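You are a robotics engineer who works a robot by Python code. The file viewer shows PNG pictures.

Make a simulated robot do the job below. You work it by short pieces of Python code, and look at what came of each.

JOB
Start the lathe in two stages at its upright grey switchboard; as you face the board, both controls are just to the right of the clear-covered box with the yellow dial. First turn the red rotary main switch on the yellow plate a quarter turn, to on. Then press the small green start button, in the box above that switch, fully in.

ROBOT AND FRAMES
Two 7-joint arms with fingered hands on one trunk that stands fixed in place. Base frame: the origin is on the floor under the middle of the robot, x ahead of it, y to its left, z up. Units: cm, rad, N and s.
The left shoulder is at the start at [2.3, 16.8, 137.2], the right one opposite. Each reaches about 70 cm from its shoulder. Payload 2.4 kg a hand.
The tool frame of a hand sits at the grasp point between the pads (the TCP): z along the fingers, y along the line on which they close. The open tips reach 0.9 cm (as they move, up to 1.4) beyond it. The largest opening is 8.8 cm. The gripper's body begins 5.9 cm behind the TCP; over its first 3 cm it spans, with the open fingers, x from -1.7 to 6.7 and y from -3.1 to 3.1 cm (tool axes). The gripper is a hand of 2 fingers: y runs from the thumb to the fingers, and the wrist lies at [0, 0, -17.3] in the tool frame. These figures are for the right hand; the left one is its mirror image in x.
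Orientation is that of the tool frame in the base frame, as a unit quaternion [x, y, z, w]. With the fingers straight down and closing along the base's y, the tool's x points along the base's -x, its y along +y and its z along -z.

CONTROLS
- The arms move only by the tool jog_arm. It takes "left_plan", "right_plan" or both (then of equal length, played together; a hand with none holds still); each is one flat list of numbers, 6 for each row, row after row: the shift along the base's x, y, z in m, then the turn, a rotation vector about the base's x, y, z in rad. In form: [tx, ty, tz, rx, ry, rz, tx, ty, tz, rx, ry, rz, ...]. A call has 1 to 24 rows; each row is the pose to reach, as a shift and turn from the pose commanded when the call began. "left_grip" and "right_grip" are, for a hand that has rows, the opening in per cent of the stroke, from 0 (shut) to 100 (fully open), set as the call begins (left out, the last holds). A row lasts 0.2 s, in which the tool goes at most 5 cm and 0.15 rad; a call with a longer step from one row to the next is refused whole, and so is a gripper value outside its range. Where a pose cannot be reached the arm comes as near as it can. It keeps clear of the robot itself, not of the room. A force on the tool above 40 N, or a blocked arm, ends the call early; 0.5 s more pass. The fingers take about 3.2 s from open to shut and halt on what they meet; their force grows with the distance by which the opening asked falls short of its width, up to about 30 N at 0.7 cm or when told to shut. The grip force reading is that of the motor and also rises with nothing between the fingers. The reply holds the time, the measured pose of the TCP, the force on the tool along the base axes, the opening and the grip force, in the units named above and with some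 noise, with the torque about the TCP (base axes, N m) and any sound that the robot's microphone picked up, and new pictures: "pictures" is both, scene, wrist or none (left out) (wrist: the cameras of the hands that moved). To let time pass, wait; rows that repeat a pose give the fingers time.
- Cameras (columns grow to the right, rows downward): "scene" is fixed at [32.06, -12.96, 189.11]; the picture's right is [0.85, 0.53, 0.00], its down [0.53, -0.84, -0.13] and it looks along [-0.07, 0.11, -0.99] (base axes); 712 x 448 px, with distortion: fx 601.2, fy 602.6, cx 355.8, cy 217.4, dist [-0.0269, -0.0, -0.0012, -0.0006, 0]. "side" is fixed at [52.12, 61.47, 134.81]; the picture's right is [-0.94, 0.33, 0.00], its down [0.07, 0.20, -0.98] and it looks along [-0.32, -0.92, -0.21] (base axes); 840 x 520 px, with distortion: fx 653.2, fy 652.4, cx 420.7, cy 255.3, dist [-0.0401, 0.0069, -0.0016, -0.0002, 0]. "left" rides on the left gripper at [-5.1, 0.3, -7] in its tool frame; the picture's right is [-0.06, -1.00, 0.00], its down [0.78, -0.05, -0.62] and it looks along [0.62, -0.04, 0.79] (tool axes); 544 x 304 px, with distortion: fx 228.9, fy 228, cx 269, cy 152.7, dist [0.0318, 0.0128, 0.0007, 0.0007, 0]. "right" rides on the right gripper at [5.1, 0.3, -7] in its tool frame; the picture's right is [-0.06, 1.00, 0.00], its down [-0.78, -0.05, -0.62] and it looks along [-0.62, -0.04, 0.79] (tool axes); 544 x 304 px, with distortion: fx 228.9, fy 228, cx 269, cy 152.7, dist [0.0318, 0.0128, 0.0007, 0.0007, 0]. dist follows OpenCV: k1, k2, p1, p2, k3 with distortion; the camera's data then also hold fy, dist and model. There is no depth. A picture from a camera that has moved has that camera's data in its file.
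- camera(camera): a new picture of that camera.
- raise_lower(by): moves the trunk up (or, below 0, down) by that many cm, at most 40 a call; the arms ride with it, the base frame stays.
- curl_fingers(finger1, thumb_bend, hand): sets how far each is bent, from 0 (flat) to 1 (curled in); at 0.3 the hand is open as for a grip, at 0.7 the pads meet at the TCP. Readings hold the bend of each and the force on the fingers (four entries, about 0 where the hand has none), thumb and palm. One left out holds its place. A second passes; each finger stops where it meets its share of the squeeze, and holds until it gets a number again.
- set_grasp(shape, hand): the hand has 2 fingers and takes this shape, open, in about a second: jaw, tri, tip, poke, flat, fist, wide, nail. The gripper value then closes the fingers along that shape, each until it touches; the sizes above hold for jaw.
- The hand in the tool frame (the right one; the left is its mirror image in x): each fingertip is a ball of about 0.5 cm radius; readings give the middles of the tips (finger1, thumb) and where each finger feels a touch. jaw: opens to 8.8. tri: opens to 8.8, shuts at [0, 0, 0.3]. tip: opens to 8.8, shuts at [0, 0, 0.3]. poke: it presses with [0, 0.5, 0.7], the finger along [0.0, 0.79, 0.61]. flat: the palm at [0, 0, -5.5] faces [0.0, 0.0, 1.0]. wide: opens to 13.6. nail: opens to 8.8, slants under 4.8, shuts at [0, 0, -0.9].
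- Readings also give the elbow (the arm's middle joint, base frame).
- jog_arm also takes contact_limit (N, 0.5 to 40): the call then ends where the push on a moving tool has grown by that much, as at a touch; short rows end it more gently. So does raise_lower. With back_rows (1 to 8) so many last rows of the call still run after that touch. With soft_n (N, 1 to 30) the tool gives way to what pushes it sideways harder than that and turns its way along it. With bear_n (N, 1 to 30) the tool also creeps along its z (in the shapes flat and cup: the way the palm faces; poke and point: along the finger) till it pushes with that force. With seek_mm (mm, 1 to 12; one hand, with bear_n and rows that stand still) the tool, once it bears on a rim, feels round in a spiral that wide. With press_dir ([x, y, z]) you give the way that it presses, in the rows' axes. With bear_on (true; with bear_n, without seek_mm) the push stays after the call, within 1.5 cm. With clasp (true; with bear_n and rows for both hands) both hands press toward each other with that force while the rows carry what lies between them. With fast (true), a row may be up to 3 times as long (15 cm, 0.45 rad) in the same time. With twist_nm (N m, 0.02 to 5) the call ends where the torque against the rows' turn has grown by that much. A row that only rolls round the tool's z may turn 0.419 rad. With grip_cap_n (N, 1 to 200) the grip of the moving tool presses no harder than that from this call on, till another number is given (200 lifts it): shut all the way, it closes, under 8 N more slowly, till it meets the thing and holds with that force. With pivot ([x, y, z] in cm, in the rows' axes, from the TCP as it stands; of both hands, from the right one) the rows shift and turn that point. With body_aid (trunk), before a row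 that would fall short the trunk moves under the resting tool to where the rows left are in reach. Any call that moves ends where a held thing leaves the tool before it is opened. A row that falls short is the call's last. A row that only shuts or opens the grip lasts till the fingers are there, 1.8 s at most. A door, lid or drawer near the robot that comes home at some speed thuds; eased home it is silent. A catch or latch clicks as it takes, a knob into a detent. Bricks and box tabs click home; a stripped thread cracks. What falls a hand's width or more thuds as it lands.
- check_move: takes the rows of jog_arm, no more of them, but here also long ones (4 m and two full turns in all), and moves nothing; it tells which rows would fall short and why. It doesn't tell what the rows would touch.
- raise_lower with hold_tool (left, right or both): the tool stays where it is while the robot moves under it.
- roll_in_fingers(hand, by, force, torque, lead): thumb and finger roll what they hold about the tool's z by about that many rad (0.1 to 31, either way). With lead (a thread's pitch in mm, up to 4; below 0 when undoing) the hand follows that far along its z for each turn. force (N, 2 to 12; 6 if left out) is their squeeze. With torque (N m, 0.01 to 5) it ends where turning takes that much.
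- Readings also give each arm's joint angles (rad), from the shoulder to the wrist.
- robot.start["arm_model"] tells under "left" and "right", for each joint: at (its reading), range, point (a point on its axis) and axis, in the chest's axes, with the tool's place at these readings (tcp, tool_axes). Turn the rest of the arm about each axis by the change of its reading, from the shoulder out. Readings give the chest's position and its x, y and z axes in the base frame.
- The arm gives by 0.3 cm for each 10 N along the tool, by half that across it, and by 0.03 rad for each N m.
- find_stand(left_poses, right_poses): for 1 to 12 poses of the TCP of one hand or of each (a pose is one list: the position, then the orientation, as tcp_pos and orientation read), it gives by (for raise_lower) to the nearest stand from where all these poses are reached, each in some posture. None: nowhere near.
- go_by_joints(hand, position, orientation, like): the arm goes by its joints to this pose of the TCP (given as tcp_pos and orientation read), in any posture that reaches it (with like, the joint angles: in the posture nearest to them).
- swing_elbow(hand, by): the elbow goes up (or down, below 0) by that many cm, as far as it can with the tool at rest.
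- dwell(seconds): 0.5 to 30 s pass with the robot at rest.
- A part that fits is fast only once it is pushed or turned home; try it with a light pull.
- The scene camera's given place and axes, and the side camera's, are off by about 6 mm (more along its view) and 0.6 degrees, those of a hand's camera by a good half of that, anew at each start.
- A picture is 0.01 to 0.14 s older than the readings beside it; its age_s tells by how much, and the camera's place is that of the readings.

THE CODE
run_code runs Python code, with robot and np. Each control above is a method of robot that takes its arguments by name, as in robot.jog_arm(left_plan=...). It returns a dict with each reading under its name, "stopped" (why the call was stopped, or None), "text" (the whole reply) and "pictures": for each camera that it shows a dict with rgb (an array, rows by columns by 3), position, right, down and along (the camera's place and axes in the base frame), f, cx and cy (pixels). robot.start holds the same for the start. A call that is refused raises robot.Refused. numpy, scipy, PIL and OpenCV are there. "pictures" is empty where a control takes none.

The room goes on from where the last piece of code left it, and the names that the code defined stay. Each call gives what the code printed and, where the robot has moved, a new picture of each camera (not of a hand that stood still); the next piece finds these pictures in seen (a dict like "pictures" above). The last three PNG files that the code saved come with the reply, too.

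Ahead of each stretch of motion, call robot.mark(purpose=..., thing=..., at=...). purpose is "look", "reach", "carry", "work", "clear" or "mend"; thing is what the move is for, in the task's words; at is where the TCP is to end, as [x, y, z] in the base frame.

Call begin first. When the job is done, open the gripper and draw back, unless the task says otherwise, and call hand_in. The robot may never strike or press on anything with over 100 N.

Request:
begin()

```text
The code runs in /workdir/runs/start0.
clock: 0.0
left_tcp_pos: [41.52, 4.5, 136.57]
left_orientation: [0.0, 1.0, 0.001, 0.0]
left_wrist_force: [0.0, -0.4, 0.4]
left_moment: [-0.01, -0.01, 0.03]
left_finger_gap: 8.8
left_finger_force: 0.1
left_shape: jaw
left_bend: [0.3, 0.3]
left_finger forces: [0.0, 0.1, 0.0, 0.1, 0.1, 0.0]
left_fingertips: [[-0.02, 4.85, 0.31], [0.07, -4.93, 0.25]]
left_joint angles: [1.77, 0.335, -1.216, 1.36, -1.475, 2.011, -0.494]
left_elbow: [28.22, 23.57, 143.19]
right_tcp_pos: [31.1, -26.02, 130.54]
right_orientation: [-0.001, 1.0, 0.0, 0.0]
right_wrist_force: [-0.8, -0.3, -0.1]
right_moment: [0.0, 0.0, -0.01]
right_finger_gap: 8.79
right_finger_force: 0.1
right_shape: jaw
right_bend: [0.3, 0.3]
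right_finger forces: [0.0, 0.0, 0.0, 0.0, 0.0, 0.1]
right_fingertips: [[-0.05, 4.93, 0.4], [0.03, -4.91, 0.25]]
right_joint angles: [1.428, 1.204, -0.958, 2.054, 1.747, -2.009, -0.7]
right_elbow: [14.41, -41.24, 136.86]
trunk travel left (down, up): [-60.1, 24.9]
chest position: [0.83, -0.23, 137.16]
chest axes: [[0.9999, 0.0002, -0.0141], [-0.0002, 1.0, 0.0011], [0.0141, -0.0011, 0.9999]]
at 0 s; pictures: scene, right, left, side
```

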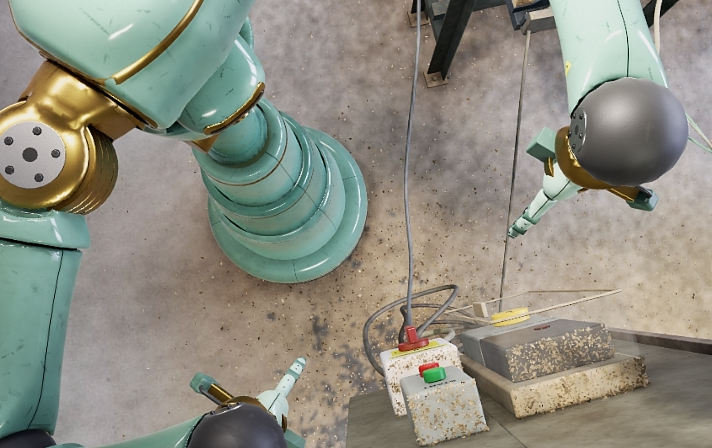

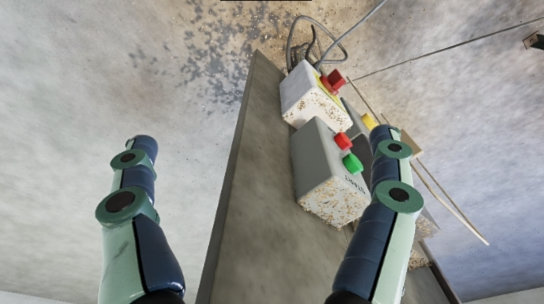

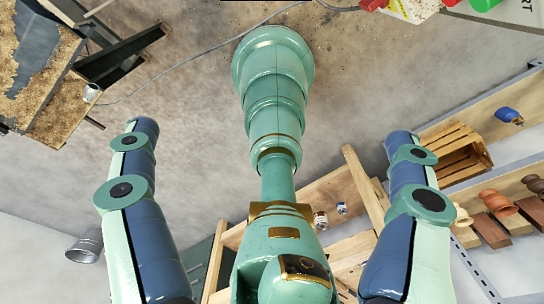

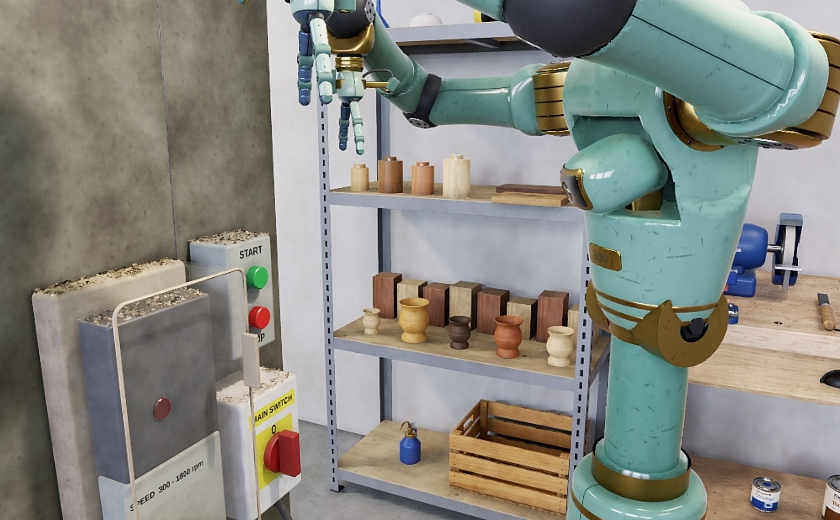

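```python
from PIL import Image
import cv2
S=robot.start
print(S.keys())
for k,p in S['pictures'].items():
    print(k,{a:b for a,b in p.items() if a!='rgb'})
    Image.fromarray(p['rgb']).save(f'start_{k}.png')
print(S['arm_model'])
def crop(p,box,s,name):
    im=Image.fromarray(p['rgb']).crop(box)
    im=im.resize((im.width*s,im.height*s),Image.BICUBIC); im.save(name)
P=S['pictures']
crop(P['scene'],(350,290,530,448),6,'c1.png')
crop(P['side'],(180,220,340,520),4,'c2.png')
crop(P['right'],(260,40,420,240),5,'c3.png')
```

```text
dict_keys(['stopped', 'text', 'clock', 'left_tcp_pos', 'left_orientation', 'left_wrist_force', 'left_moment', 'left_finger_gap', 'left_finger_force', 'left_shape', 'left_bend', 'left_finger forces', 'left_fingertips', 'left_joint angles', 'left_elbow', 'right_tcp_pos', 'right_orientation', 'right_wrist_force', 'right_moment', 'right_finger_gap', 'right_finger_force', 'right_shape', 'right_bend', 'right_finger forces', 'right_fingertips', 'right_joint angles', 'right_elbow', 'trunk travel left (down, up)', 'chest position', 'chest axes', 'pictures', 'arm_model'])
scene {'position': array([ 32.06, -12.96, 189.11]), 'right': array([0.8471, 0.5315, 0.    ]), 'down': array([ 0.5272, -0.8402, -0.1265]), 'along': array([-0.0672,  0.1071, -0.992 ]), 'f': 601.2, 'cx': 355.8, 'cy': 217.4, 'fy': 602.6, 'dist': array([-0.0269, -0.    , -0.0012, -0.0006,  0.    ]), 'model': 'radial', 'age_s': 0.036}
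right {'position': array([ 25.89, -25.63, 137.51]), 'right': array([ 6.010e-02,  9.982e-01, -3.000e-04]), 'down': array([ 0.786 , -0.0471,  0.6165]), 'along': array([ 0.6153, -0.0372, -0.7874]), 'f': 228.9, 'cx': 269.0, 'cy': 152.7, 'fy': 228.0, 'dist': array([0.0318, 0.0128, 0.0007, 0.0007, 0.    ]), 'model': 'radial', 'age_s': 0.038}
left {'position': array([ 46.68,   4.71, 143.56]), 'right': array([ 0.0608, -0.9982, -0.0017]), 'down': array([-0.7829, -0.0488,  0.6203]), 'along': array([-0.6192, -0.0364, -0.7844]), 'f': 228.9, 'cx': 269.0, 'cy': 152.7, 'fy': 228.0, 'dist': array([0.0318, 0.0128, 0.0007, 0.0007, 0.    ]), 'model': 'radial', 'age_s': 0.036}
side {'position': array([ 52.12,  61.47, 134.81]), 'right': array([-0.9433,  0.3318,  0.    ]), 'down': array([ 0.0698,  0.1984, -0.9776]), 'along': array([-0.3244, -0.9222, -0.2103]), 'f': 653.2, 'cx': 420.7, 'cy': 255.3, 'fy': 652.4, 'dist': array([-0.0401,  0.0069, -0.0016, -0.0002,  0.    ]), 'model': 'radial', 'age_s': 0.037}
{'left': {'at': [1.76994, 0.33545, -1.21615, 1.35996, -1.47463, 2.01149, -0.49323], 'range': [[-1.15192, 2.96706], [-0.40143, 2.56563], [-2.56563, 2.56563], [0.03491, 2.51327], [-2.86234, 2.86234], [-2.00713, 2.00713], [-3.00197, 3.00197]], 'point': [[1.55, 10.52, 0.03], [1.55, 16.93, 0.02], [9.06, 19.6, 1.56], [27.21, 23.4, 6.25], [32.92, 18.43, 9.99], [40.06, 4.91, 17.35], [40.16, 4.91, 11.85]], 'axis': [[0.0, -1.0, 0.0011], [-0.201, 0.0011, 0.9796], [-0.925, -0.3293, -0.1894], [0.3004, -0.3288, -0.8953], [-0.421, 0.7966, -0.4338], [0.8808, 0.4734, 0.0145], [-0.0166, 0.0003, 0.9999]], 'slides': [False, False, False, False, False, False, False], 'tcp': [40.35, 4.91, 0.05], 'tool_axes': [[-0.9999, 0.0002, -0.0166], [0.0002, 1.0, -0.0003], [0.0166, -0.0003, -0.9999]]}, 'right': {'at': [1.42855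, 1.2034, -0.95906, 2.05443, 1.74707, -2.00905, -0.69918], 'range': [[-1.15192, 2.96706], [-0.40143, 2.56563], [-2.56563, 2.56563], [0.03491, 2.51327], [-2.86234, 2.86234], [-2.00713, 2.00713], [-3.00197, 3.00197]], 'point': [[1.55, -10.23, 0.05], [1.55, -16.64, 0.05], [4.44, -24.21, -0.34], [13.47, -41.06, 0.01], [19.99, -37.41, 3.93], [29.75, -25.62, 11.27], [29.84, -25.63, 5.77]], 'axis': [[0.0, -1.0, 0.0011], [-0.1386, -0.0011, -0.9903], [0.3556, -0.9333, -0.0488], [-0.4174, -0.2053, 0.8852], [0.5749, 0.6947, 0.4322], [0.766, -0.6427, 0.014], [0.0164, -0.0023, -0.9999]], 'slides': [False, False, False, False, False, False, False], 'tcp': [30.03, -25.66, -6.04], 'tool_axes': [[-0.9999, -0.0011, -0.0164], [-0.0011, 1.0, -0.0023], [0.0164, -0.0023, -0.9999]]}}
at 0 s; pictures: c1.png, c2.png, c3.png
```

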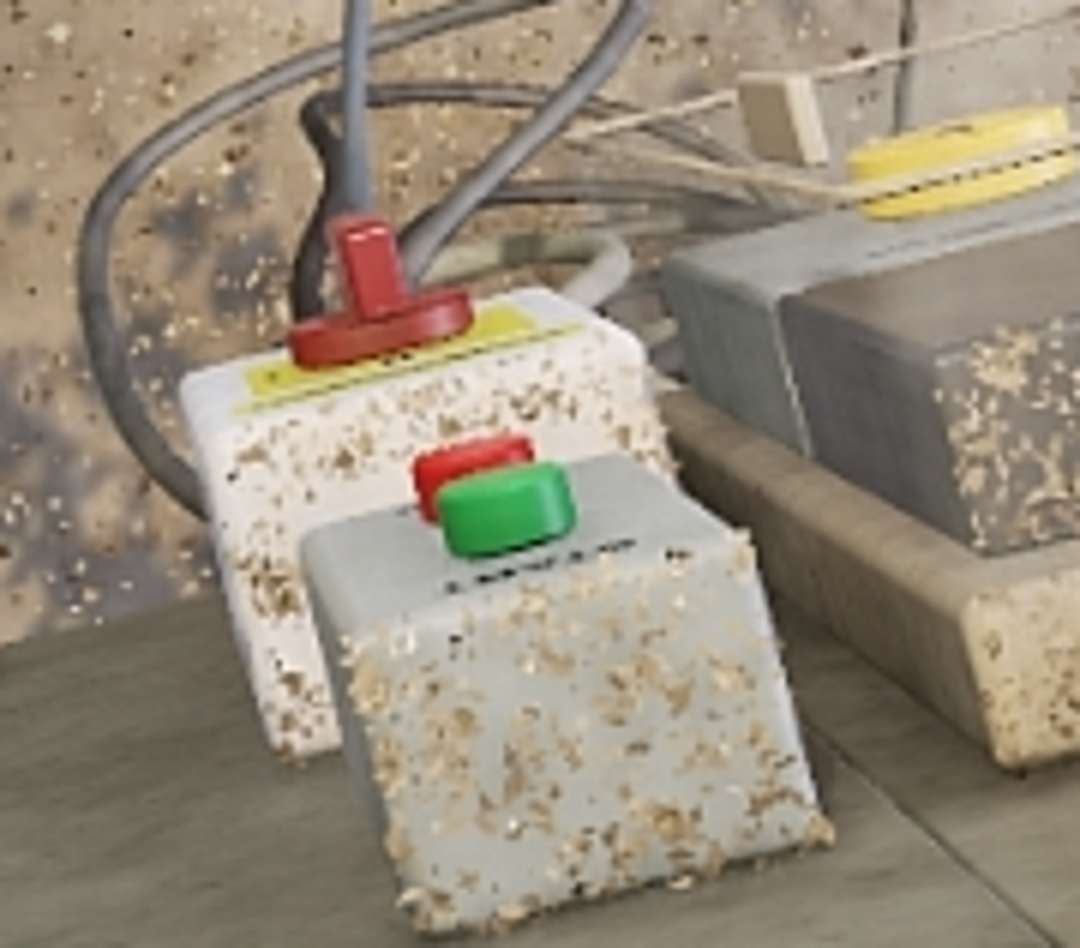

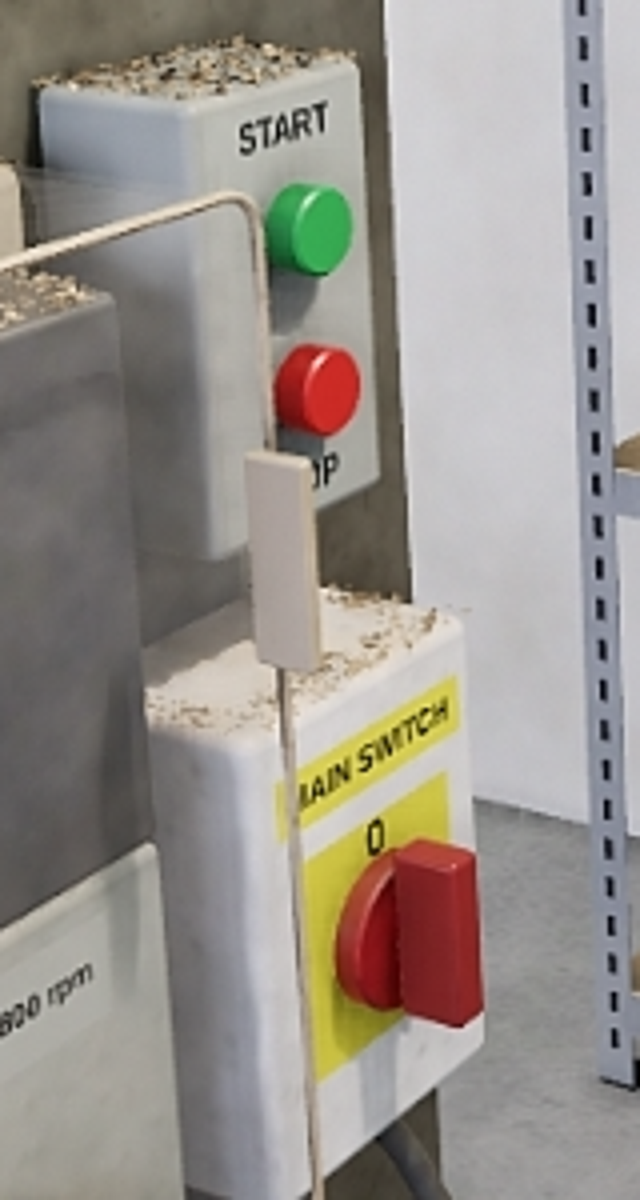

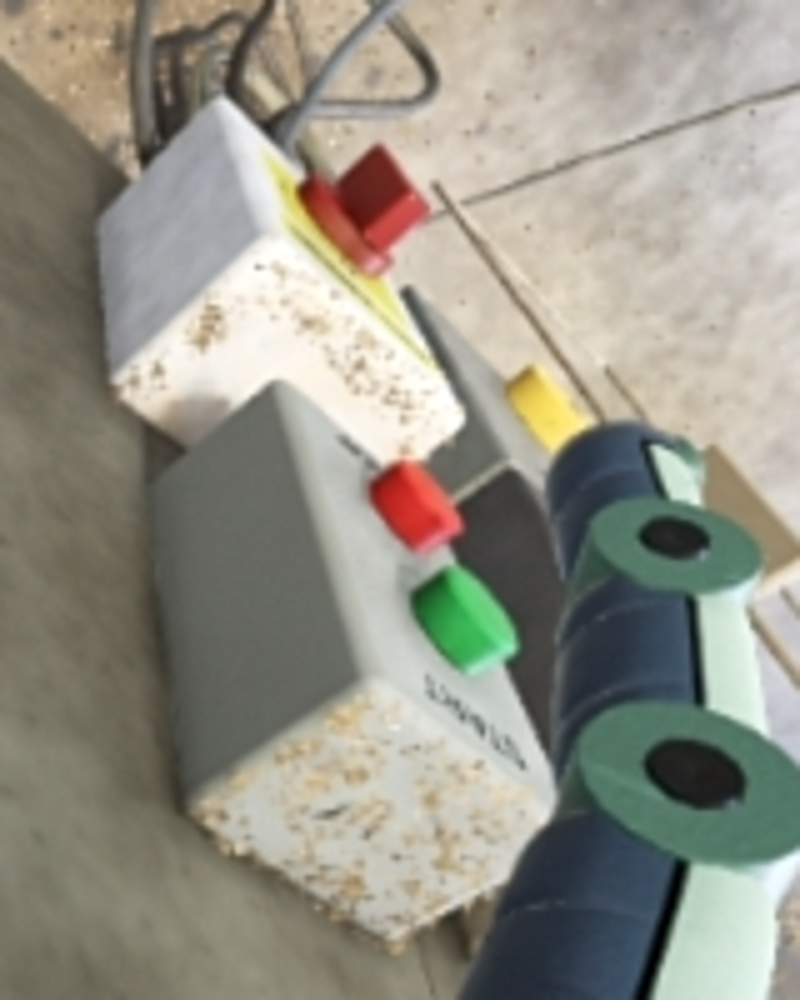

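```python
def ray(p,u,v):
    K=np.array([[p['f'],0,p['cx']],[0,p['fy'],p['cy']],[0,0,1]])
    x,y=cv2.undistortPoints(np.array([[[u,v]]],float),K,p['dist'])[0,0]
    d=p['right']*x+p['down']*y+p['along']; return p['position'],d/np.linalg.norm(d)
def proj(p,X):
    X=np.atleast_2d(np.array(X,float))-p['position']
    C=np.stack([X@p['right'],X@p['down'],X@p['along']],1)
    K=np.array([[p['f'],0,p['cx']],[0,p['fy'],p['cy']],[0,0,1]])
    return cv2.projectPoints(C,np.zeros(3),np.zeros(3),K,p['dist'])[0][:,0]
def tri(rs):
    A=np.zeros((3,3));b=np.zeros(3)
    for o,d in rs:
        M=np.eye(3)-np.outer(d,d);A+=M;b+=M@o
    X=np.linalg.solve(A,b)
    return X,[round(float(np.linalg.norm(np.cross(X-o,d))),2) for o,d in rs]
def sc(u,v): return ray(P['scene'],350+u/6-.5,290+v/6-.5)
def sd(u,v): return ray(P['side'],180+u/4-.5,220+v/4-.5)
def rt(u,v): return ray(P['right'],260+u/5-.5,40+v/5-.5)
np.set_printoptions(precision=2,suppress=True)
pts={'green':[sc(503,480),sd(324,229),rt(488,610)],
'red':[sc(472,446),sd(332,390),rt(437,494)],
'htop':[sc(365,227),sd(459.5,860.5),rt(423,202)],
'hbot':[sc(355,214),sd(474,1017)],
'startbox TR front':[sc(345,640),sd(358,62),rt(368,678)],
'startbox TL front':[sc(748,535),sd(192,104),rt(555,800)],
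'startbox BR front':[sc(300,535),sd(380,482),rt(278,380)],
'startbox TL back':[sc(828,835),sd(38,90)],
'startbox TR back':[sc(410,930),rt(188,808)],
'main TR front':[sc(200,430),sd(464,620),rt(278,238)],
'main TL front':[sc(645,335),sd(250,748),rt(465,412)],
'main BR front':[sc(180,378),sd(484,1040),rt(220,97)],
'main TR back':[sc(275,755),rt(112,385)],
'tab top':[sc(780,85),sd(280,455)],
}
for k,v in pts.items(): print(k,*tri(v), 'sc+sd' ,tri(v[:2])[0])
crop(P['side'],(20,220,340,520),3,'c1.png')
crop(P['scene'],(340,260,712,448),3,'c2.png')
crop(P['left'],(340,0,544,60),5,'c3.png')
```

```text
green [ 44.88 -15.77 115.89] [0.29, 0.28, 0.14] sc+sd [ 44.89 -15.63 116.  ]
red [ 44.85 -15.7  110.9 ] [0.33, 0.34, 0.14] sc+sd [ 44.87 -15.56 111.01]
htop [ 42.07 -12.91  96.36] [0.33, 0.34, 0.05] sc+sd [ 42.08 -12.85  96.41]
hbot [ 42.06 -12.66  91.16] [0.17, 0.17] sc+sd [ 42.06 -12.66  91.16]
startbox TR front [ 43.15 -19.74 120.06] [0.31, 0.38, 0.24] sc+sd [ 43.2  -19.53 120.26]
startbox TL front [ 48.44 -14.38 119.7 ] [0.5, 0.67, 0.75] sc+sd [ 48.53 -13.9  120.34]
startbox BR front [ 43.26 -19.54 106.56] [0.3, 0.22, 0.13] sc+sd [ 43.25 -19.41 106.63]
startbox TL back [ 52.64 -17.77 120.28] [0.28, 0.28] sc+sd [ 52.64 -17.77 120.28]
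startbox TR back [ 46.75 -23.49 120.08] [0.16, 0.16] sc+sd [ 46.75 -23.49 120.08]
main TR front [ 40.75 -19.04 101.73] [0.4, 0.33, 0.07] sc+sd [ 40.72 -19.   101.73]
main TL front [ 48.24 -11.67 101.43] [0.25, 0.29, 0.32] sc+sd [ 48.33 -11.44 101.73]
main BR front [ 40.81 -19.14  86.38] [0.23, 0.26, 0.04] sc+sd [ 40.83 -19.11  86.42]
main TR back [ 45.87 -24.47 101.63] [0.1, 0.1] sc+sd [ 45.87 -24.47 101.63]
tab top [ 46.75  -5.73 112.31] [0.75, 0.75] sc+sd [ 46.75  -5.73 112.31]
at 0 s; pictures: c1.png, c2.png, c3.png
```

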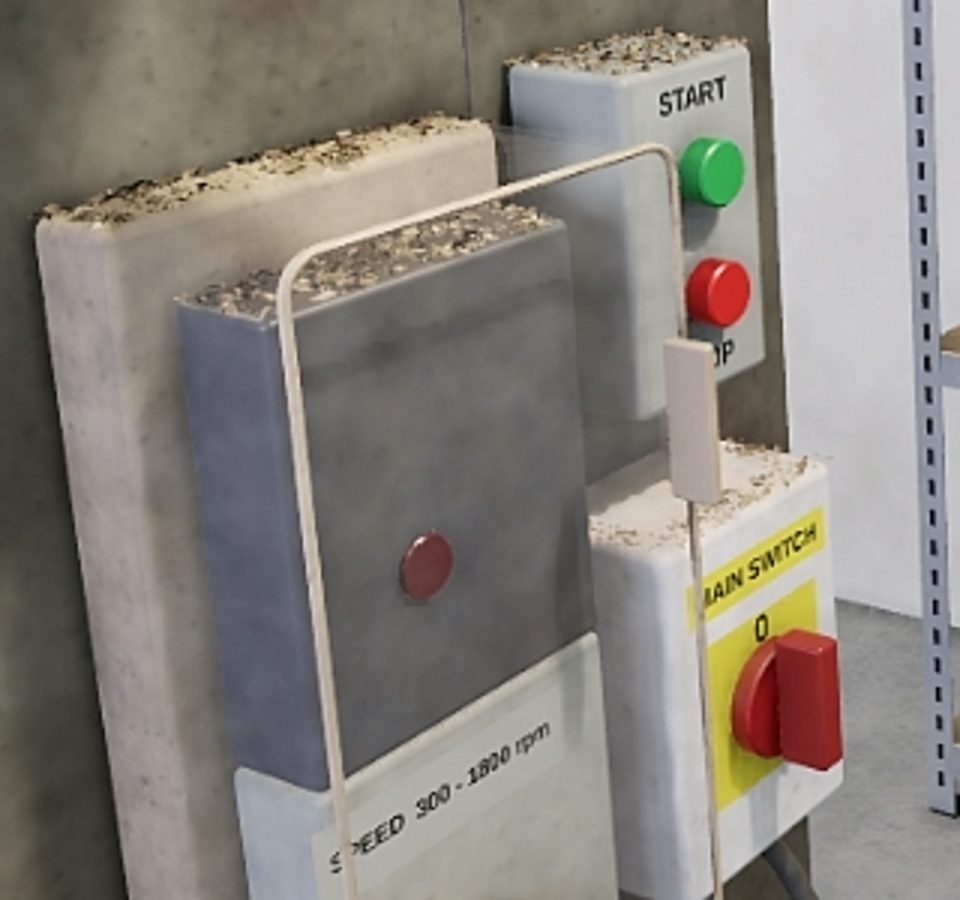

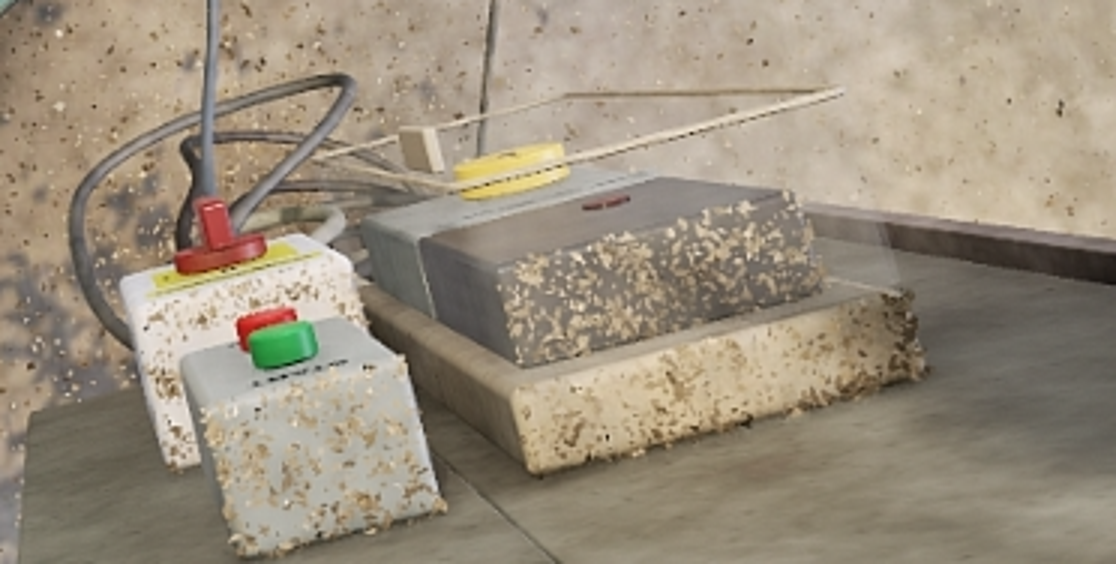

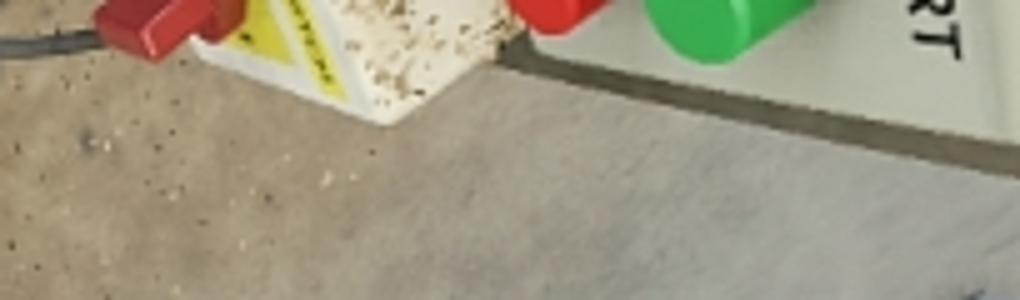

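```python
from scipy.spatial.transform import Rotation as Rot, Slerp
def onz(r,z):
    o,d=r; return o+d*(z-o[2])/d[2]
def sc2(u,v): return ray(P['scene'],340+u/3-.5,260+v/3-.5)
def sd2(u,v): return ray(P['side'],20+u/3-.5,220+v/3-.5)
for nm,a,b,z in [('cover top',sc2(470,187),sc2(835,96),119),('base back',sc2(535,474),sc2(925,374),119),('label',sc(235,415),sc(582,327),100),('startback',sc(430,935),sc(828,835),120.2)]:
    A,B=onz(a,z),onz(b,z); print(nm,A,B,np.degrees(np.arctan2(*(B-A)[1::-1])))
print('cover TR',tri([sc2(452,190),sd2(668,150)]))
print('cover TL',tri([sc2(843,92),sd2(288,265)]))
# average pictures for less grain
def avg(cam,n=6):
    ps=[robot.camera(camera=cam)['pictures'][cam] for _ in range(n)]
    p=dict(ps[-1]); p['rgb']=np.mean([q['rgb'] for q in ps],0).round().astype(np.uint8); return p
a=np.array([1,-1,0])/2**.5; 
def Rtool(a,roll=0):
    x=np.array([0,0,-1.]); y=np.cross(a,x)
    return Rot.from_rotvec(a*roll)*Rot.from_matrix(np.stack([x,y,a],1))
sw=np.array([42.07,-12.85,93.8]); gr=np.array([44.88,-15.72,115.9])
poses=[list(sw-8*a)+list(Rtool(a).as_quat()),list(sw+1.2*a)+list(Rtool(a).as_quat()),list(sw+1.2*a)+list(Rtool(a,np.pi/2).as_quat()),list(gr-6*a)+list(Rtool(a,np.pi/2).as_quat()),list(gr)+list(Rtool(a,np.pi/2).as_quat())]
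poses=[[float(x) for x in p] for p in poses]
print(robot.find_stand(left_poses=poses)['text'])
```

```text
cover top [ 47.47  -7.05 119.  ] [ 57.79   3.47 119.  ] 45.542522947662455
base back [ 55.03 -14.97 119.  ] [ 65.91  -3.9  119.  ] 45.48477900881643
label [ 41.06 -18.3  100.  ] [ 47.11 -12.04 100.  ] 45.942638135824176
startback [ 47.04 -23.19 120.2 ] [ 52.37 -17.76 120.2 ] 45.50391755976052
cover TR (array([ 47.35,  -7.54, 118.87]), [0.38, 0.38])
cover TL (array([ 58.52,   3.84, 118.91]), [0.47, 0.47])
by: -20.0
at 0 s; pictures: scene, side
```

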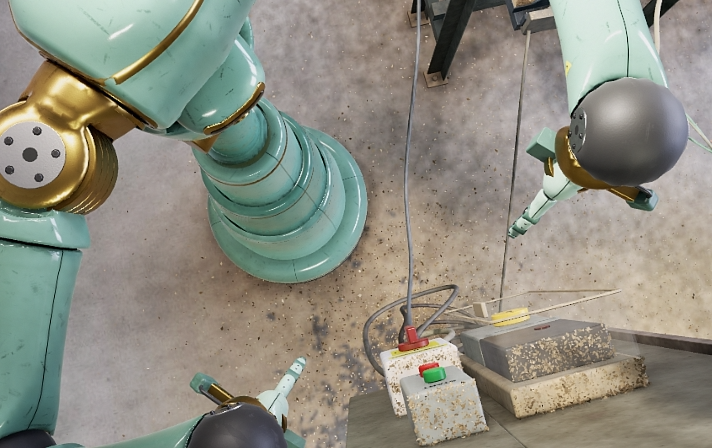

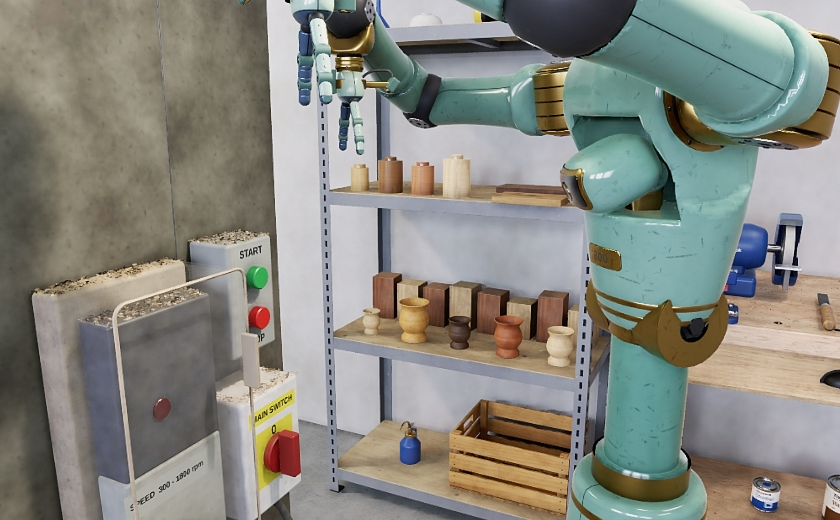

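```python
th=np.radians(45.5); a=np.array([np.sin(th),-np.cos(th),0]); U=np.cross(a,[0,0,1.]); Z=np.array([0,0,1.])
pre=sw-5.5*a
robot.mark(purpose='reach',thing='red rotary main switch',at=[float(x) for x in pre])
r=robot.raise_lower(by=-20); print(r['text'])
def pose(r,h='left'): return np.array(r[h+'_tcp_pos'],float),Rot.from_quat(r[h+'_orientation'])
def rows(p0,R0,ps,Rs):
    out=[]
    for p,R in zip(ps,Rs): out+=list((np.array(p)-p0)/100)+list((R*R0.inv()).as_rotvec())
    return [float(x) for x in out]
def ease(n,k=0.25):
    t=(np.arange(n)+.5)/n; v=np.minimum(1,np.minimum(t,1-t)/k+0.1); return np.cumsum(v)/v.sum()
def bez(c,s):
    c=[np.array(x,float) for x in c]
    while len(c)>1: c=[(1-s)*x+s*y for x,y in zip(c[:-1],c[1:])]
    return c[0]
p0,R0=pose(r); R1=Rtool(a)
s=ease(20,0.2)
ps=[bez([p0,pre-4*a+5*Z,pre],t) for t in s]
sl=Slerp([0,1],Rot.concatenate([R0,R1])); Rs=[sl(min(1,t)) for t in s]
plan=rows(p0,R0,ps,Rs)
print((R1*R0.inv()).magnitude()*np.diff(s).max())
print(robot.check_move(left_plan=plan)['text'])
```

```text
clock: 3.1
left_tcp_pos: [41.44, 4.65, 116.65]
left_orientation: [0.0, 1.0, 0.001, 0.0]
left_wrist_force: [0.2, -0.2, -0.2]
left_moment: [0.0, 0.03, -0.01]
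left_finger_gap: 8.8
left_finger_force: 0.0
left_shape: jaw
left_bend: [0.3, 0.3]
left_finger forces: [0.0, 0.1, 0.0, 0.0, 0.0, 0.0]
left_fingertips: [[-0.02, 4.85, 0.31], [0.07, -4.93, 0.25]]
left_joint angles: [1.827, 0.36, -1.215, 1.433, -1.438, 2.012, -0.436]
left_elbow: [29.05, 23.78, 123.3]
right_tcp_pos: [30.96, -25.99, 110.6]
right_orientation: [-0.001, 1.0, 0.0, 0.0]
right_wrist_force: [0.5, 0.1, 0.2]
right_moment: [0.0, 0.01, 0.01]
right_finger_gap: 8.79
right_finger_force: 0.1
right_shape: jaw
right_bend: [0.3, 0.3]
right_finger forces: [0.1, 0.0, 0.1, 0.0, 0.0, 0.0]
right_fingertips: [[-0.05, 4.93, 0.4], [0.0, -4.97, 0.29]]
right_joint angles: [1.471, 1.237, -0.934, 2.107, 1.782, -2.009, -0.674]
right_elbow: [14.47, -41.57, 116.78]
trunk travel left (down, up): [-40.1, 44.9]
chest position: [2.03, -0.26, 117.25]
chest axes: [[0.9978, 0.0001, -0.0662], [0.0, 1.0, 0.001], [0.0662, -0.001, 0.9978]]
0.10210570803738474
left hand would fall short: row 13, 14, 15, 16, 17, 18, 19, 20 (row 13: joint 5 at its end (1 is at the shoulder); short by 1.2 cm and 0.087 rad; another posture of the arm reaches the last pose; with body_aid the robot looks for a place from which the rows are in reach)
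left fingertips at the last pose, as now bent (base frame): [[41.7, -5.6, 93.7], [34.8, -12.7, 93.7]]
at 3 s; pictures: scene, right, left, side
```

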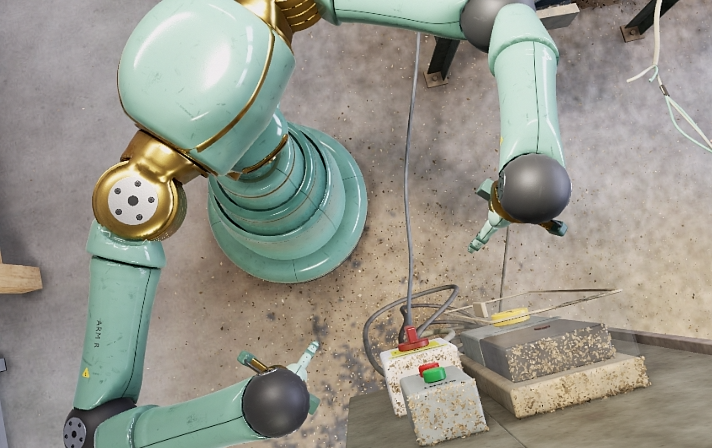

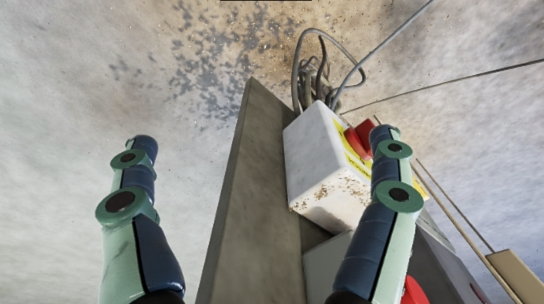

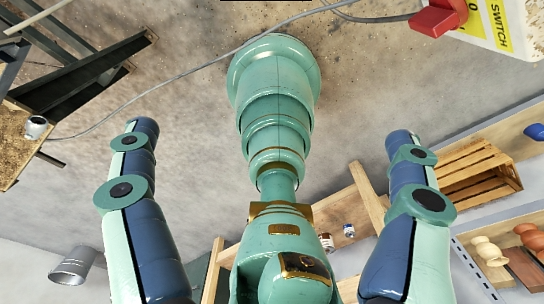

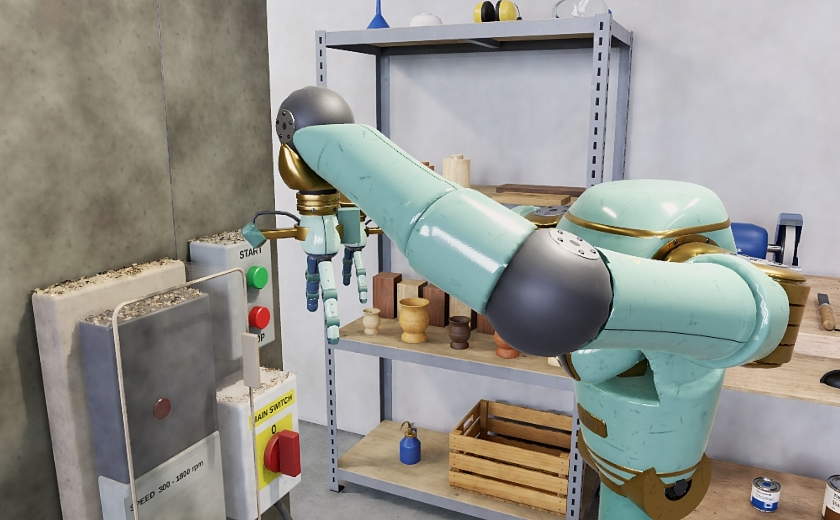

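```python
from scipy.optimize import least_squares
P1=dict(seen)
M=S['arm_model']['left']
def fk(q,r):
    C=np.array(r['chest axes']).T; c=np.array(r['chest position'])
    R=np.eye(3);t=np.zeros(3);pts=[]
    for i in range(7):
        p=np.array(M['point'][i]);ax=np.array(M['axis'][i]);ax/=np.linalg.norm(ax)
        pts.append(c+C@(R@p+t))
        Ri=Rot.from_rotvec(ax*(q[i]-M['at'][i])).as_matrix()
        t=t+R@(p-Ri@p);R=R@Ri
    return c+C@(R@np.array(M['tcp'])+t),Rot.from_matrix(C@R@np.array(M['tool_axes']).T),np.array(pts)
q0=np.array(r['left_joint angles']); f=fk(q0,r); print(f[0],f[1].as_quat(),f[2][3])
lo,hi=np.array(M['range']).T
def ik(p,R,qs,r,w=0.02,qref=None):
    qref=qs if qref is None else qref
    def res(q):
        f=fk(q,r); return np.r_[f[0]-p,20*(f[1]*R.inv()).as_rotvec(),w*(q-qref)]
    s=least_squares(res,np.clip(qs,lo+1e-3,hi-1e-3),bounds=(lo,hi)); return s.x,np.linalg.norm(s.fun[:6])
q=q0
for p,R in zip(ps,Rs):
    q,e=ik(p,R,q,r,0.3); print(q,round(e,2),fk(q,r)[2][3])
print()
rng=np.random.default_rng(0)
for i in range(14):
    q,e=ik(pre,R1,np.r_[rng.uniform(-.3,1),rng.uniform(0,1),rng.uniform(-1.3,0),1.7,rng.uniform(-2,2),rng.uniform(-1,1),rng.uniform(-2,2)],r,0.1)
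    print(q,round(e,2),fk(q,r)[2][3])
crop(P1['left'],(390,0,544,80),7,'c1.png')
```

```text
[ 41.07   4.63 116.82] [0. 1. 0. 0.] [ 29.13  23.78 123.16]
[ 1.81  0.36 -1.22  1.45 -1.46  1.99 -0.44] 0.0 [ 29.18  23.9  122.77]
[ 1.79  0.38 -1.22  1.53 -1.48  1.94 -0.41] 0.0 [ 29.18  24.39 122.1 ]
[ 1.75  0.41 -1.22  1.64 -1.54  1.87 -0.38] 0.0 [ 29.15  25.02 121.11]
[ 1.7   0.43 -1.23  1.77 -1.62  1.78 -0.34] 0.0 [ 29.09  25.68 119.81]
[ 1.65  0.45 -1.25  1.89 -1.72  1.7  -0.3 ] 0.0 [ 29.01  26.2  118.5 ]
[ 1.6   0.47 -1.28  1.99 -1.84  1.62 -0.26] 0.0 [ 28.9   26.57 117.2 ]
[ 1.55  0.48 -1.31  2.08 -1.98  1.55 -0.22] 0.0 [ 28.76  26.83 115.86]
[ 1.5   0.49 -1.36  2.15 -2.14  1.49 -0.19] 0.0 [ 28.58  27.01 114.47]
[ 1.45  0.49 -1.41  2.21 -2.3   1.44 -0.17] 0.0 [ 28.32  27.12 113.  ]
[ 1.39  0.5  -1.46  2.24 -2.48  1.38 -0.15] 0.0 [ 27.97  27.21 111.46]
[ 1.33  0.5  -1.51  2.26 -2.66  1.32 -0.13] 0.0 [ 27.51  27.3  109.87]
[ 1.27  0.51 -1.56  2.26 -2.85  1.26 -0.12] 0.0 [ 26.92  27.4  108.28]
[ 1.33  0.51 -1.64  2.23 -2.86  1.17 -0.1 ] 1.8 [ 27.34  27.38 109.45]
[-0.1  -0.4  -0.29  2.19 -2.86  1.11 -2.12] 1.95 [ 2.2   5.36 92.5 ]
[-0.14 -0.4  -0.33  2.15 -2.86  0.97 -2.18] 0.45 [ 1.08  5.28 92.63]
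[-0.15 -0.34 -0.34  2.09 -2.75  0.83 -2.24] 0.0 [ 0.86  6.86 91.98]
[-0.12 -0.24 -0.37  2.02 -2.59  0.68 -2.32] 0.0 [ 1.35  9.35 91.1 ]
[-0.08 -0.15 -0.41  1.95 -2.45  0.55 -2.39] 0.0 [ 2.17 11.52 90.53]
[-0.05 -0.09 -0.45  1.91 -2.35  0.46 -2.44] 0.0 [ 2.98 13.14 90.24]
[-0.03 -0.05 -0.47  1.89 -2.29  0.42 -2.47] 0.0 [ 3.47 13.99 90.13]

[ 0.33  0.36 -0.98  1.89 -0.6  -0.3   2.58] 0.0 [11.92 23.99 92.37]
[ 0.23  0.29 -0.85  1.89  2.86  0.24 -0.98] 0.0 [ 9.86 22.36 91.36]
[ 0.13  0.18 -0.71  1.89 -2.86  0.24 -1.66] 0.0 [ 7.33 19.79 90.44]
[ 0.19  0.25 -0.79  1.89 -0.05 -0.23  1.88] 0.0 [ 8.8  21.37 90.92]
[-0.04 -0.07 -0.46  1.89  0.86 -0.43  0.65] 0.0 [ 3.3  13.65 90.17]
[-0.07 -0.14 -0.4   1.89  0.91 -0.5   0.53] 0.0 [ 2.51 11.87 90.45]
[ 0.06  0.1  -0.62  1.89 -2.57  0.29 -2.05] 0.0 [ 5.77 17.8  90.11]
[-0.04 -0.07 -0.45  1.89  0.87 -0.44  0.63] 0.0 [ 3.21 13.46 90.19]
[-0.01 -0.02 -0.5   1.89 -2.33  0.39 -2.4 ] 0.0 [ 3.91 14.84 90.07]
[-0.16 -0.4  -0.2   1.89  0.97 -0.74  0.23] 0.0 [ 0.86  5.59 92.51]
[ 0.06  0.1  -0.61  1.89  0.59 -0.29  1.08] 0.0 [ 5.69 17.69 90.1 ]
[ 0.29  0.33 -0.93  1.89 -0.5  -0.27  2.44] 0.0 [11.16 23.44 91.97]
[ 0.22  0.28 -0.84  1.89 -0.22 -0.24  2.09] 0.0 [ 9.57 22.11 91.23]
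[ 0.13  0.18 -0.71  1.89  0.28 -0.24  1.48] 0.0 [ 7.35 19.81 90.45]
at 3 s; pictures: c1.png
```

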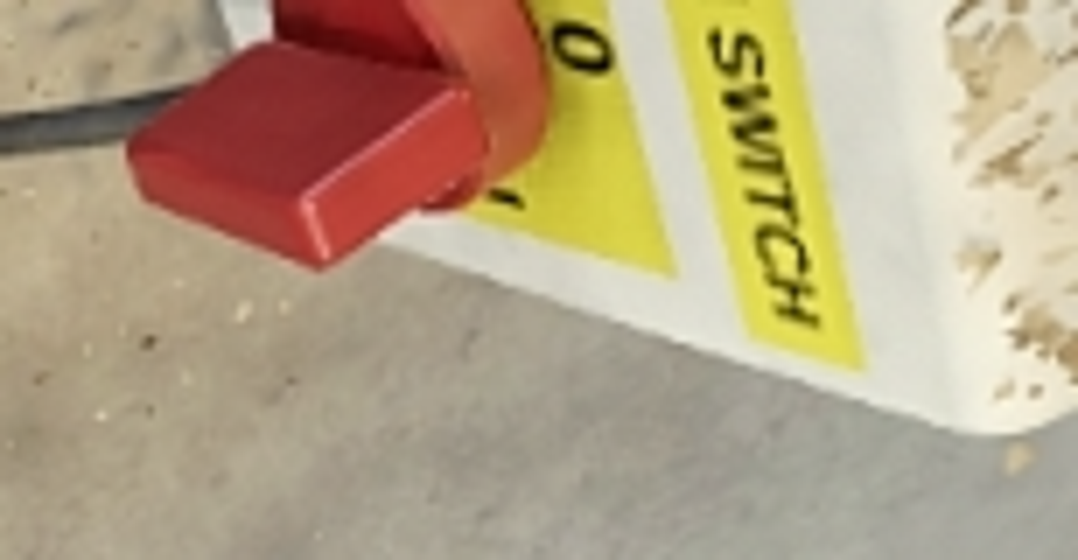

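```python
def lf(u,v): return ray(P1['left'],390+u/7-.5,v/7-.5)
print('htop',tri([sc(365,227),sd(459.5,860.5),rt(423,202),lf(315,235)]))
print('top outer L',tri([sc(388,222),sd(445,868),lf(305,203)]))
print('top outer R',tri([sc(343,232),sd(474,853),lf(322,268)]))
print('top inner L',tri([sc(408,305),sd(397,852),lf(468,88)]))
print('bot outer L',tri([sd(462,1026),lf(127,150)]))
def bc(X): d=np.array(X)-sw; return np.array([d@U,-d@a,X[2]])
for nm,R1_,qs in [('top',Rtool(a),[0.13,0.18,-0.71,1.89,0.28,-0.24,1.48]),('top2',Rtool(a),[0.33,0.36,-0.98,1.89,-0.6,-0.3,2.58]),('below',Rtool(a,np.pi),[0.33,0.36,-0.98,1.89,-0.6,-0.3,-0.56])]:
    q1,e=ik(pre,R1_,np.array(qs),r,0.1); print(nm,q1,e)
    Rp=R0;tot=0
    for t in np.linspace(0,1,11):
        f=fk(q0+(q1-q0)*t,r); tot+=(f[1]*Rp.inv()).magnitude(); Rp=f[1]
        print(round(t,1),f[0],'tips',bc(f[0]+f[1].apply([0,5,0])),bc(f[0]+f[1].apply([0,-5,0])),'cam',bc(f[0]+f[1].apply([-6.7,0,-7])),round(tot,2))
```

```text
htop (array([ 42.12, -12.87,  96.28]), [0.36, 0.33, 0.07, 0.15])
top outer L (array([ 42.58, -12.4 ,  96.4 ]), [0.4, 0.35, 0.11])
top outer R (array([ 41.69, -13.2 ,  96.32]), [0.33, 0.25, 0.16])
top inner L (array([ 43.99, -13.87,  96.42]), [0.3, 0.21, 0.15])
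bot outer L (array([ 42.64, -12.13,  91.27]), [0.04, 0.04])
top [ 0.13  0.18 -0.71  1.89  0.28 -0.24  1.48] 4.50267937959263e-06
0.0 [ 41.07   4.63 116.82] tips [-15.33  16.47 116.83] [ -8.2    9.47 116.81] cam [-16.44   8.19 123.83] 0.0
0.1 [ 38.41  -1.25 112.71] tips [ -8.7   14.5  111.35] [ -2.71   6.97 114.06] cam [-12.98   6.75 117.7 ] 0.38
0.2 [ 35.06  -6.31 111.09] tips [ -1.5   13.76 108.98] [  2.     5.4  113.21] cam [ -8.83   6.57 112.63] 0.8
0.3 [ 32.38 -10.07 111.63] tips [  4.58  13.49 109.73] [  5.03   4.24 113.52] cam [ -4.39   7.34 109.  ] 1.26
0.4 [ 31.35 -12.3  113.28] tips [  8.1   12.89 112.63] [  6.15   3.17 113.93] cam [ -0.23   8.67 107.01] 1.76
0.5 [ 32.3  -13.1  114.69] tips [  8.35  11.45 115.93] [  5.7    2.13 113.46] cam [  3.02  10.09 106.51] 2.28
0.6 [ 34.79 -12.77 114.6 ] tips [  5.63   9.17 117.65] [  4.45   1.33 111.55] cam [  4.81  11.21 106.97] 2.82
0.7 [ 37.81 -11.75 112.21] tips [  1.19   6.57 116.26] [  3.21   1.06 108.16] cam [  4.92  11.81 107.45] 3.37
0.8 [ 40.06 -10.54 107.43] tips [ -3.16   4.52 111.22] [  2.68   1.59 103.65] cam [  3.59  11.94 106.94] 3.93
0.9 [ 40.4   -9.54 100.91] tips [ -5.62   3.96 103.19] [ 3.24  3.07 98.64] cam [  1.6   11.99 104.69] 4.49
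1.0 [38.15 -8.99 93.8 ] tips [-5.   5.5 93.8] [ 5.   5.5 93.8] cam [ -0.   12.5 100.5] 5.05
top2 [ 0.33  0.36 -0.98  1.89 -0.6  -0.3   2.58] 9.48015243205084e-06
0.0 [ 41.07   4.63 116.82] tips [-15.33  16.47 116.83] [ -8.2    9.47 116.81] cam [-16.44   8.19 123.83] 0.0
0.1 [ 40.18  -0.1  112.34] tips [-10.24  14.5  111.27] [ -5.3    6.07 113.41] cam [-15.12   7.41 117.97] 0.37
0.2 [ 38.54  -4.53 109.27] tips [ -4.3   13.04 107.78] [ -2.62   3.65 110.77] cam [-12.66   7.65 112.24] 0.79
0.3 [ 36.79  -8.35 107.58] tips [  1.41  11.74 106.62] [ -0.43   2.1  108.53] cam [ -9.03   8.68 107.31] 1.24
0.4 [ 35.52 -11.31 106.91] tips [  5.7   10.21 107.43] [  1.28   1.3  106.39] cam [ -4.6   10.13 103.85] 1.73
0.5 [ 35.06 -13.25 106.7 ] tips [  7.69   8.28 109.17] [  2.7    1.16 104.22] cam [ -0.1   11.52 102.27] 2.25
0.6 [ 35.5  -14.13 106.29] tips [  7.09   6.04 110.47] [  3.95   1.54 102.11] cam [  3.49  12.43 102.4 ] 2.79
0.7 [ 36.58 -13.99 105.08] tips [  4.33   3.98 109.99] [  4.99   2.25 100.16] cam [  5.31  12.64 103.45] 3.34
0.8 [ 37.82 -12.96 102.63] tips [  0.5    2.76 106.92] [ 5.62  3.14 98.34] cam [  5.    12.31 104.2 ] 3.91
0.9 [ 38.57 -11.23  98.81] tips [ -3.03   3.11 101.26] [ 5.63  4.16 96.37] cam [  2.9   11.99 103.45] 4.47
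1.0 [38.15 -8.99 93.8 ] tips [-5.   5.5 93.8] [ 5.   5.5 93.8] cam [ -0.   12.5 100.5] 5.04
below [ 0.33  0.36 -0.98  1.89 -0.6  -0.3  -0.56] 1.0897653435599899e-05
0.0 [ 41.07   4.63 116.82] tips [-15.33  16.47 116.83] [ -8.2    9.47 116.81] cam [-16.44   8.19 123.83] 0.0
0.1 [ 40.19  -0.09 112.34] tips [-11.41  13.48 111.06] [ -4.14   7.1  113.61] cam [-13.83   5.84 118.46] 0.29
0.2 [ 38.55  -4.52 109.27] tips [ -6.64  11.29 106.76] [ -0.3    5.41 111.78] cam [-10.92   4.33 113.98] 0.58
0.3 [ 36.8   -8.34 107.57] tips [ -1.75   9.7  104.06] [  2.71   4.14 111.07] cam [ -8.15   3.5  110.35] 0.87
0.4 [ 35.52 -11.3  106.89] tips [  2.55   8.44 102.78] [  4.42   3.08 111.01] cam [ -5.85   3.19 107.34] 1.16
0.5 [ 35.06 -13.24 106.68] tips [  5.73   7.3  102.43] [  4.65   2.14 110.93] cam [ -4.17   3.3  104.63] 1.46
0.6 [ 35.5  -14.12 106.27] tips [  7.52   6.2  102.37] [  3.51   1.39 110.17] cam [ -3.11   3.85 101.86] 1.77
0.7 [ 36.58 -13.99 105.06] tips [  7.95   5.2  101.93] [  1.37   1.03 108.2 ] cam [-2.48  4.9  98.76] 2.08
0.8 [ 37.82 -12.96 102.62] tips [  7.31   4.53 100.51] [ -1.19   1.38 104.73] cam [-1.98  6.6  95.19] 2.39
0.9 [ 38.56 -11.23  98.81] tips [ 6.13  4.51 97.81] [-3.52  2.77 99.81] cam [-1.25  9.1  91.22] 2.71
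1.0 [38.15 -8.99 93.8 ] tips [ 5.   5.5 93.8] [-5.   5.5 93.8] cam [-0.  12.5 87.1] 3.03
at 3 s; pictures: none, as the robot has not moved
```

```python
sw=np.array([42.13,-12.83,93.8]); pre=sw-5.5*a
R1=Rtool(a,np.pi); print((R1*R0.inv()).as_rotvec(),(R1*R0.inv()).magnitude())
sl=Slerp([0,1],Rot.concatenate([R0,R1]))
def path(s,ctrl,lead):
    return [bez([p0,ctrl,pre],t) for t in s],[sl(min(1,t+lead*t*(1-t))) for t in s]
tailp=[sw+1.0*a,sw+1.0*a,sw-3*a,gr-7*a,gr]; tailR=[R1,Rtool(a,1.5*np.pi),Rtool(a,1.5*np.pi),R1,R1]
for cn,ctrl in [('mid',(p0+pre)/2),('back',pre-4*a+5*Z),('left',pre-5*a+4*Z-6*U)]:
  for lead in (-.4,0,.4):
    ps,Rs=path(np.linspace(0,1,17)[1:],ctrl,lead)
    q=q0;qq=[]
    for p,R in zip(*path(np.linspace(0,1,41)[1:],ctrl,lead)):
        q,e=ik(p,R,q,r,0.5);qq.append(q)
    qq=np.array(qq)
    print(cn,lead,q,'q5',qq[:,4].min().round(2),qq[:,4].max().round(2),robot.check_move(left_plan=rows(p0,R0,ps+tailp,Rs+tailR))['text'].split('\n')[0])
```

```text
[-1.77  0.72  1.77] 2.600847668800601
mid -0.4 [ 0.07  0.12 -0.63  1.89 -2.6   0.28  1.15] q5 -2.6 -1.39 every row is in reach
mid 0 [ 0.08  0.13 -0.64  1.89 -2.64  0.27  1.2 ] q5 -2.64 -1.36 every row is in reach
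mid 0.4 [ 0.09  0.14 -0.66  1.89 -2.68  0.26  1.26] q5 -2.68 -1.33 every row is in reach
back -0.4 [ 0.07  0.11 -0.62  1.89 -2.58  0.28  1.12] q5 -2.58 -1.42 every row is in reach
back 0 [ 0.08  0.12 -0.64  1.89 -2.61  0.28  1.16] q5 -2.61 -1.39 every row is in reach
back 0.4 [ 0.08  0.13 -0.65  1.89 -2.65  0.27  1.21] q5 -2.65 -1.36 every row is in reach
left -0.4 [ 0.06  0.1  -0.61  1.89 -2.55  0.29  1.08] q5 -2.55 -1.43 every row is in reach
left 0 [ 0.07  0.1  -0.62  1.89 -2.57  0.29  1.1 ] q5 -2.57 -1.39 every row is in reach
left 0.4 [ 0.07  0.11 -0.63  1.89 -2.6   0.28  1.14] q5 -2.6 -1.36 every row is in reach
at 3 s; pictures: scene, side
```

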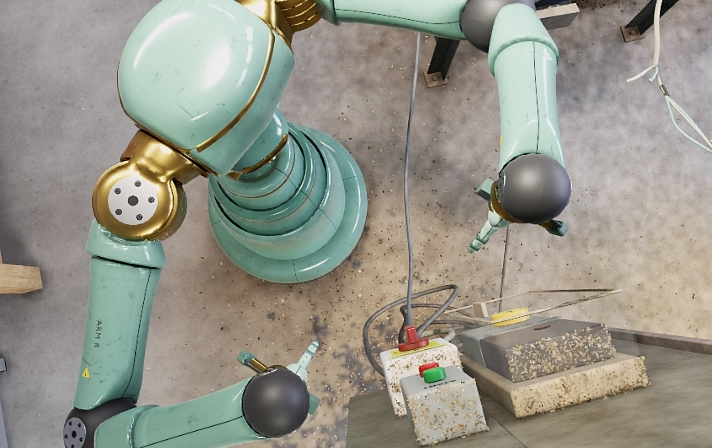

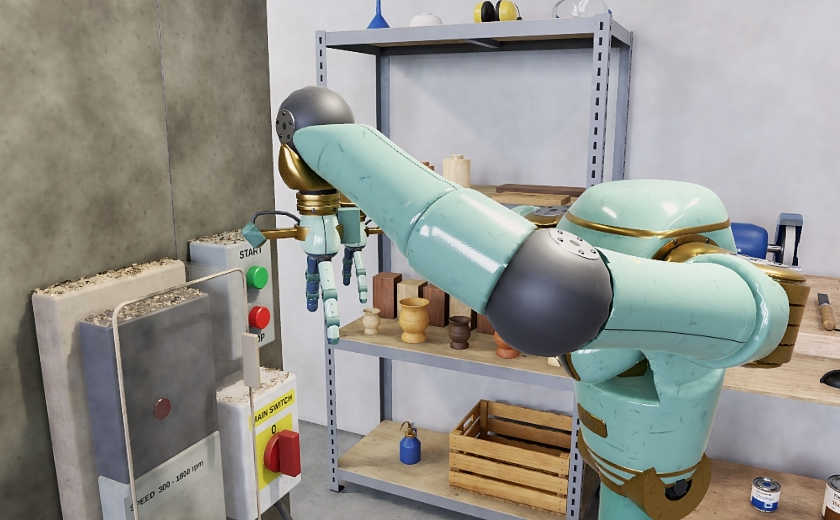

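```python
pre=sw-4.5*a
ps,Rs=path(ease(24,0.2),pre-5*a+5*Z-2*U,0)
mn=min(min(bc(p+R.apply(v))[1] for v in ([0,5.5,1],[0,-5.5,1],[-7,2,-6],[-7,-2,-6],[-7,0,-10])) for p,R in zip(ps,Rs))
print('least clearance to cover plane',mn)
plan=rows(p0,R0,ps,Rs)
c=robot.check_move(left_plan=plan)['text']; print(c)
if mn>3 and 'every row is in reach' in c:
    robot.mark(purpose='reach',thing='red rotary main switch',at=[float(x) for x in pre])
    r=robot.jog_arm(left_plan=plan,left_grip=42); print(r['text'])
```

```text
least clearance to cover plane 3.5000000000000004
every row is in reach
left fingertips at the last pose, as now bent (base frame): [[35.6, -13.3, 93.7], [42.5, -6.2, 93.7]]
clock: 8.7
left_tcp_pos: [38.78, -9.63, 93.92]
left_orientation: [0.654, -0.269, 0.655, 0.267]
left_wrist_force: [0.4, 0.8, 0.3]
left_moment: [-0.01, -0.02, 0.03]
left_finger_gap: 3.64
left_finger_force: 0.1
left_shape: jaw
left_bend: [0.54, 0.54]
left_finger forces: [0.0, 0.0, 0.0, 0.0, 0.1, 0.1]
left_fingertips: [[0.03, 2.33, 0.34], [-0.03, -2.37, 0.47]]
left_joint angles: [0.079, 0.079, -0.62, 1.869, -2.578, 0.295, 1.098]
left_elbow: [6.22, 17.46, 90.22]
right_tcp_pos: [31.03, -25.92, 110.44]
right_orientation: [-0.001, 1.0, 0.001, 0.0]
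right_wrist_force: [0.8, 0.0, -0.7]
right_moment: [0.0, 0.02, -0.03]
right_finger_gap: 8.79
right_finger_force: 0.0
right_shape: jaw
right_bend: [0.3, 0.3]
right_finger forces: [0.0, 0.1, 0.0, 0.0, 0.0, 0.0]
right_fingertips: [[-0.05, 4.93, 0.4], [0.0, -4.97, 0.29]]
right_joint angles: [1.471, 1.232, -0.935, 2.101, 1.778, -2.011, -0.674]
right_elbow: [14.8, -41.31, 116.82]
left joints allow a turn about the tool's z of: [4.363, -0.698]
trunk travel left (down, up): [-40.1, 44.9]
chest position: [1.84, -0.12, 117.19]
chest axes: [[0.9979, 0.0001, -0.0654], [0.0, 1.0, 0.0014], [0.0654, -0.0014, 0.9979]]
at 9 s; pictures: scene, left, side
```

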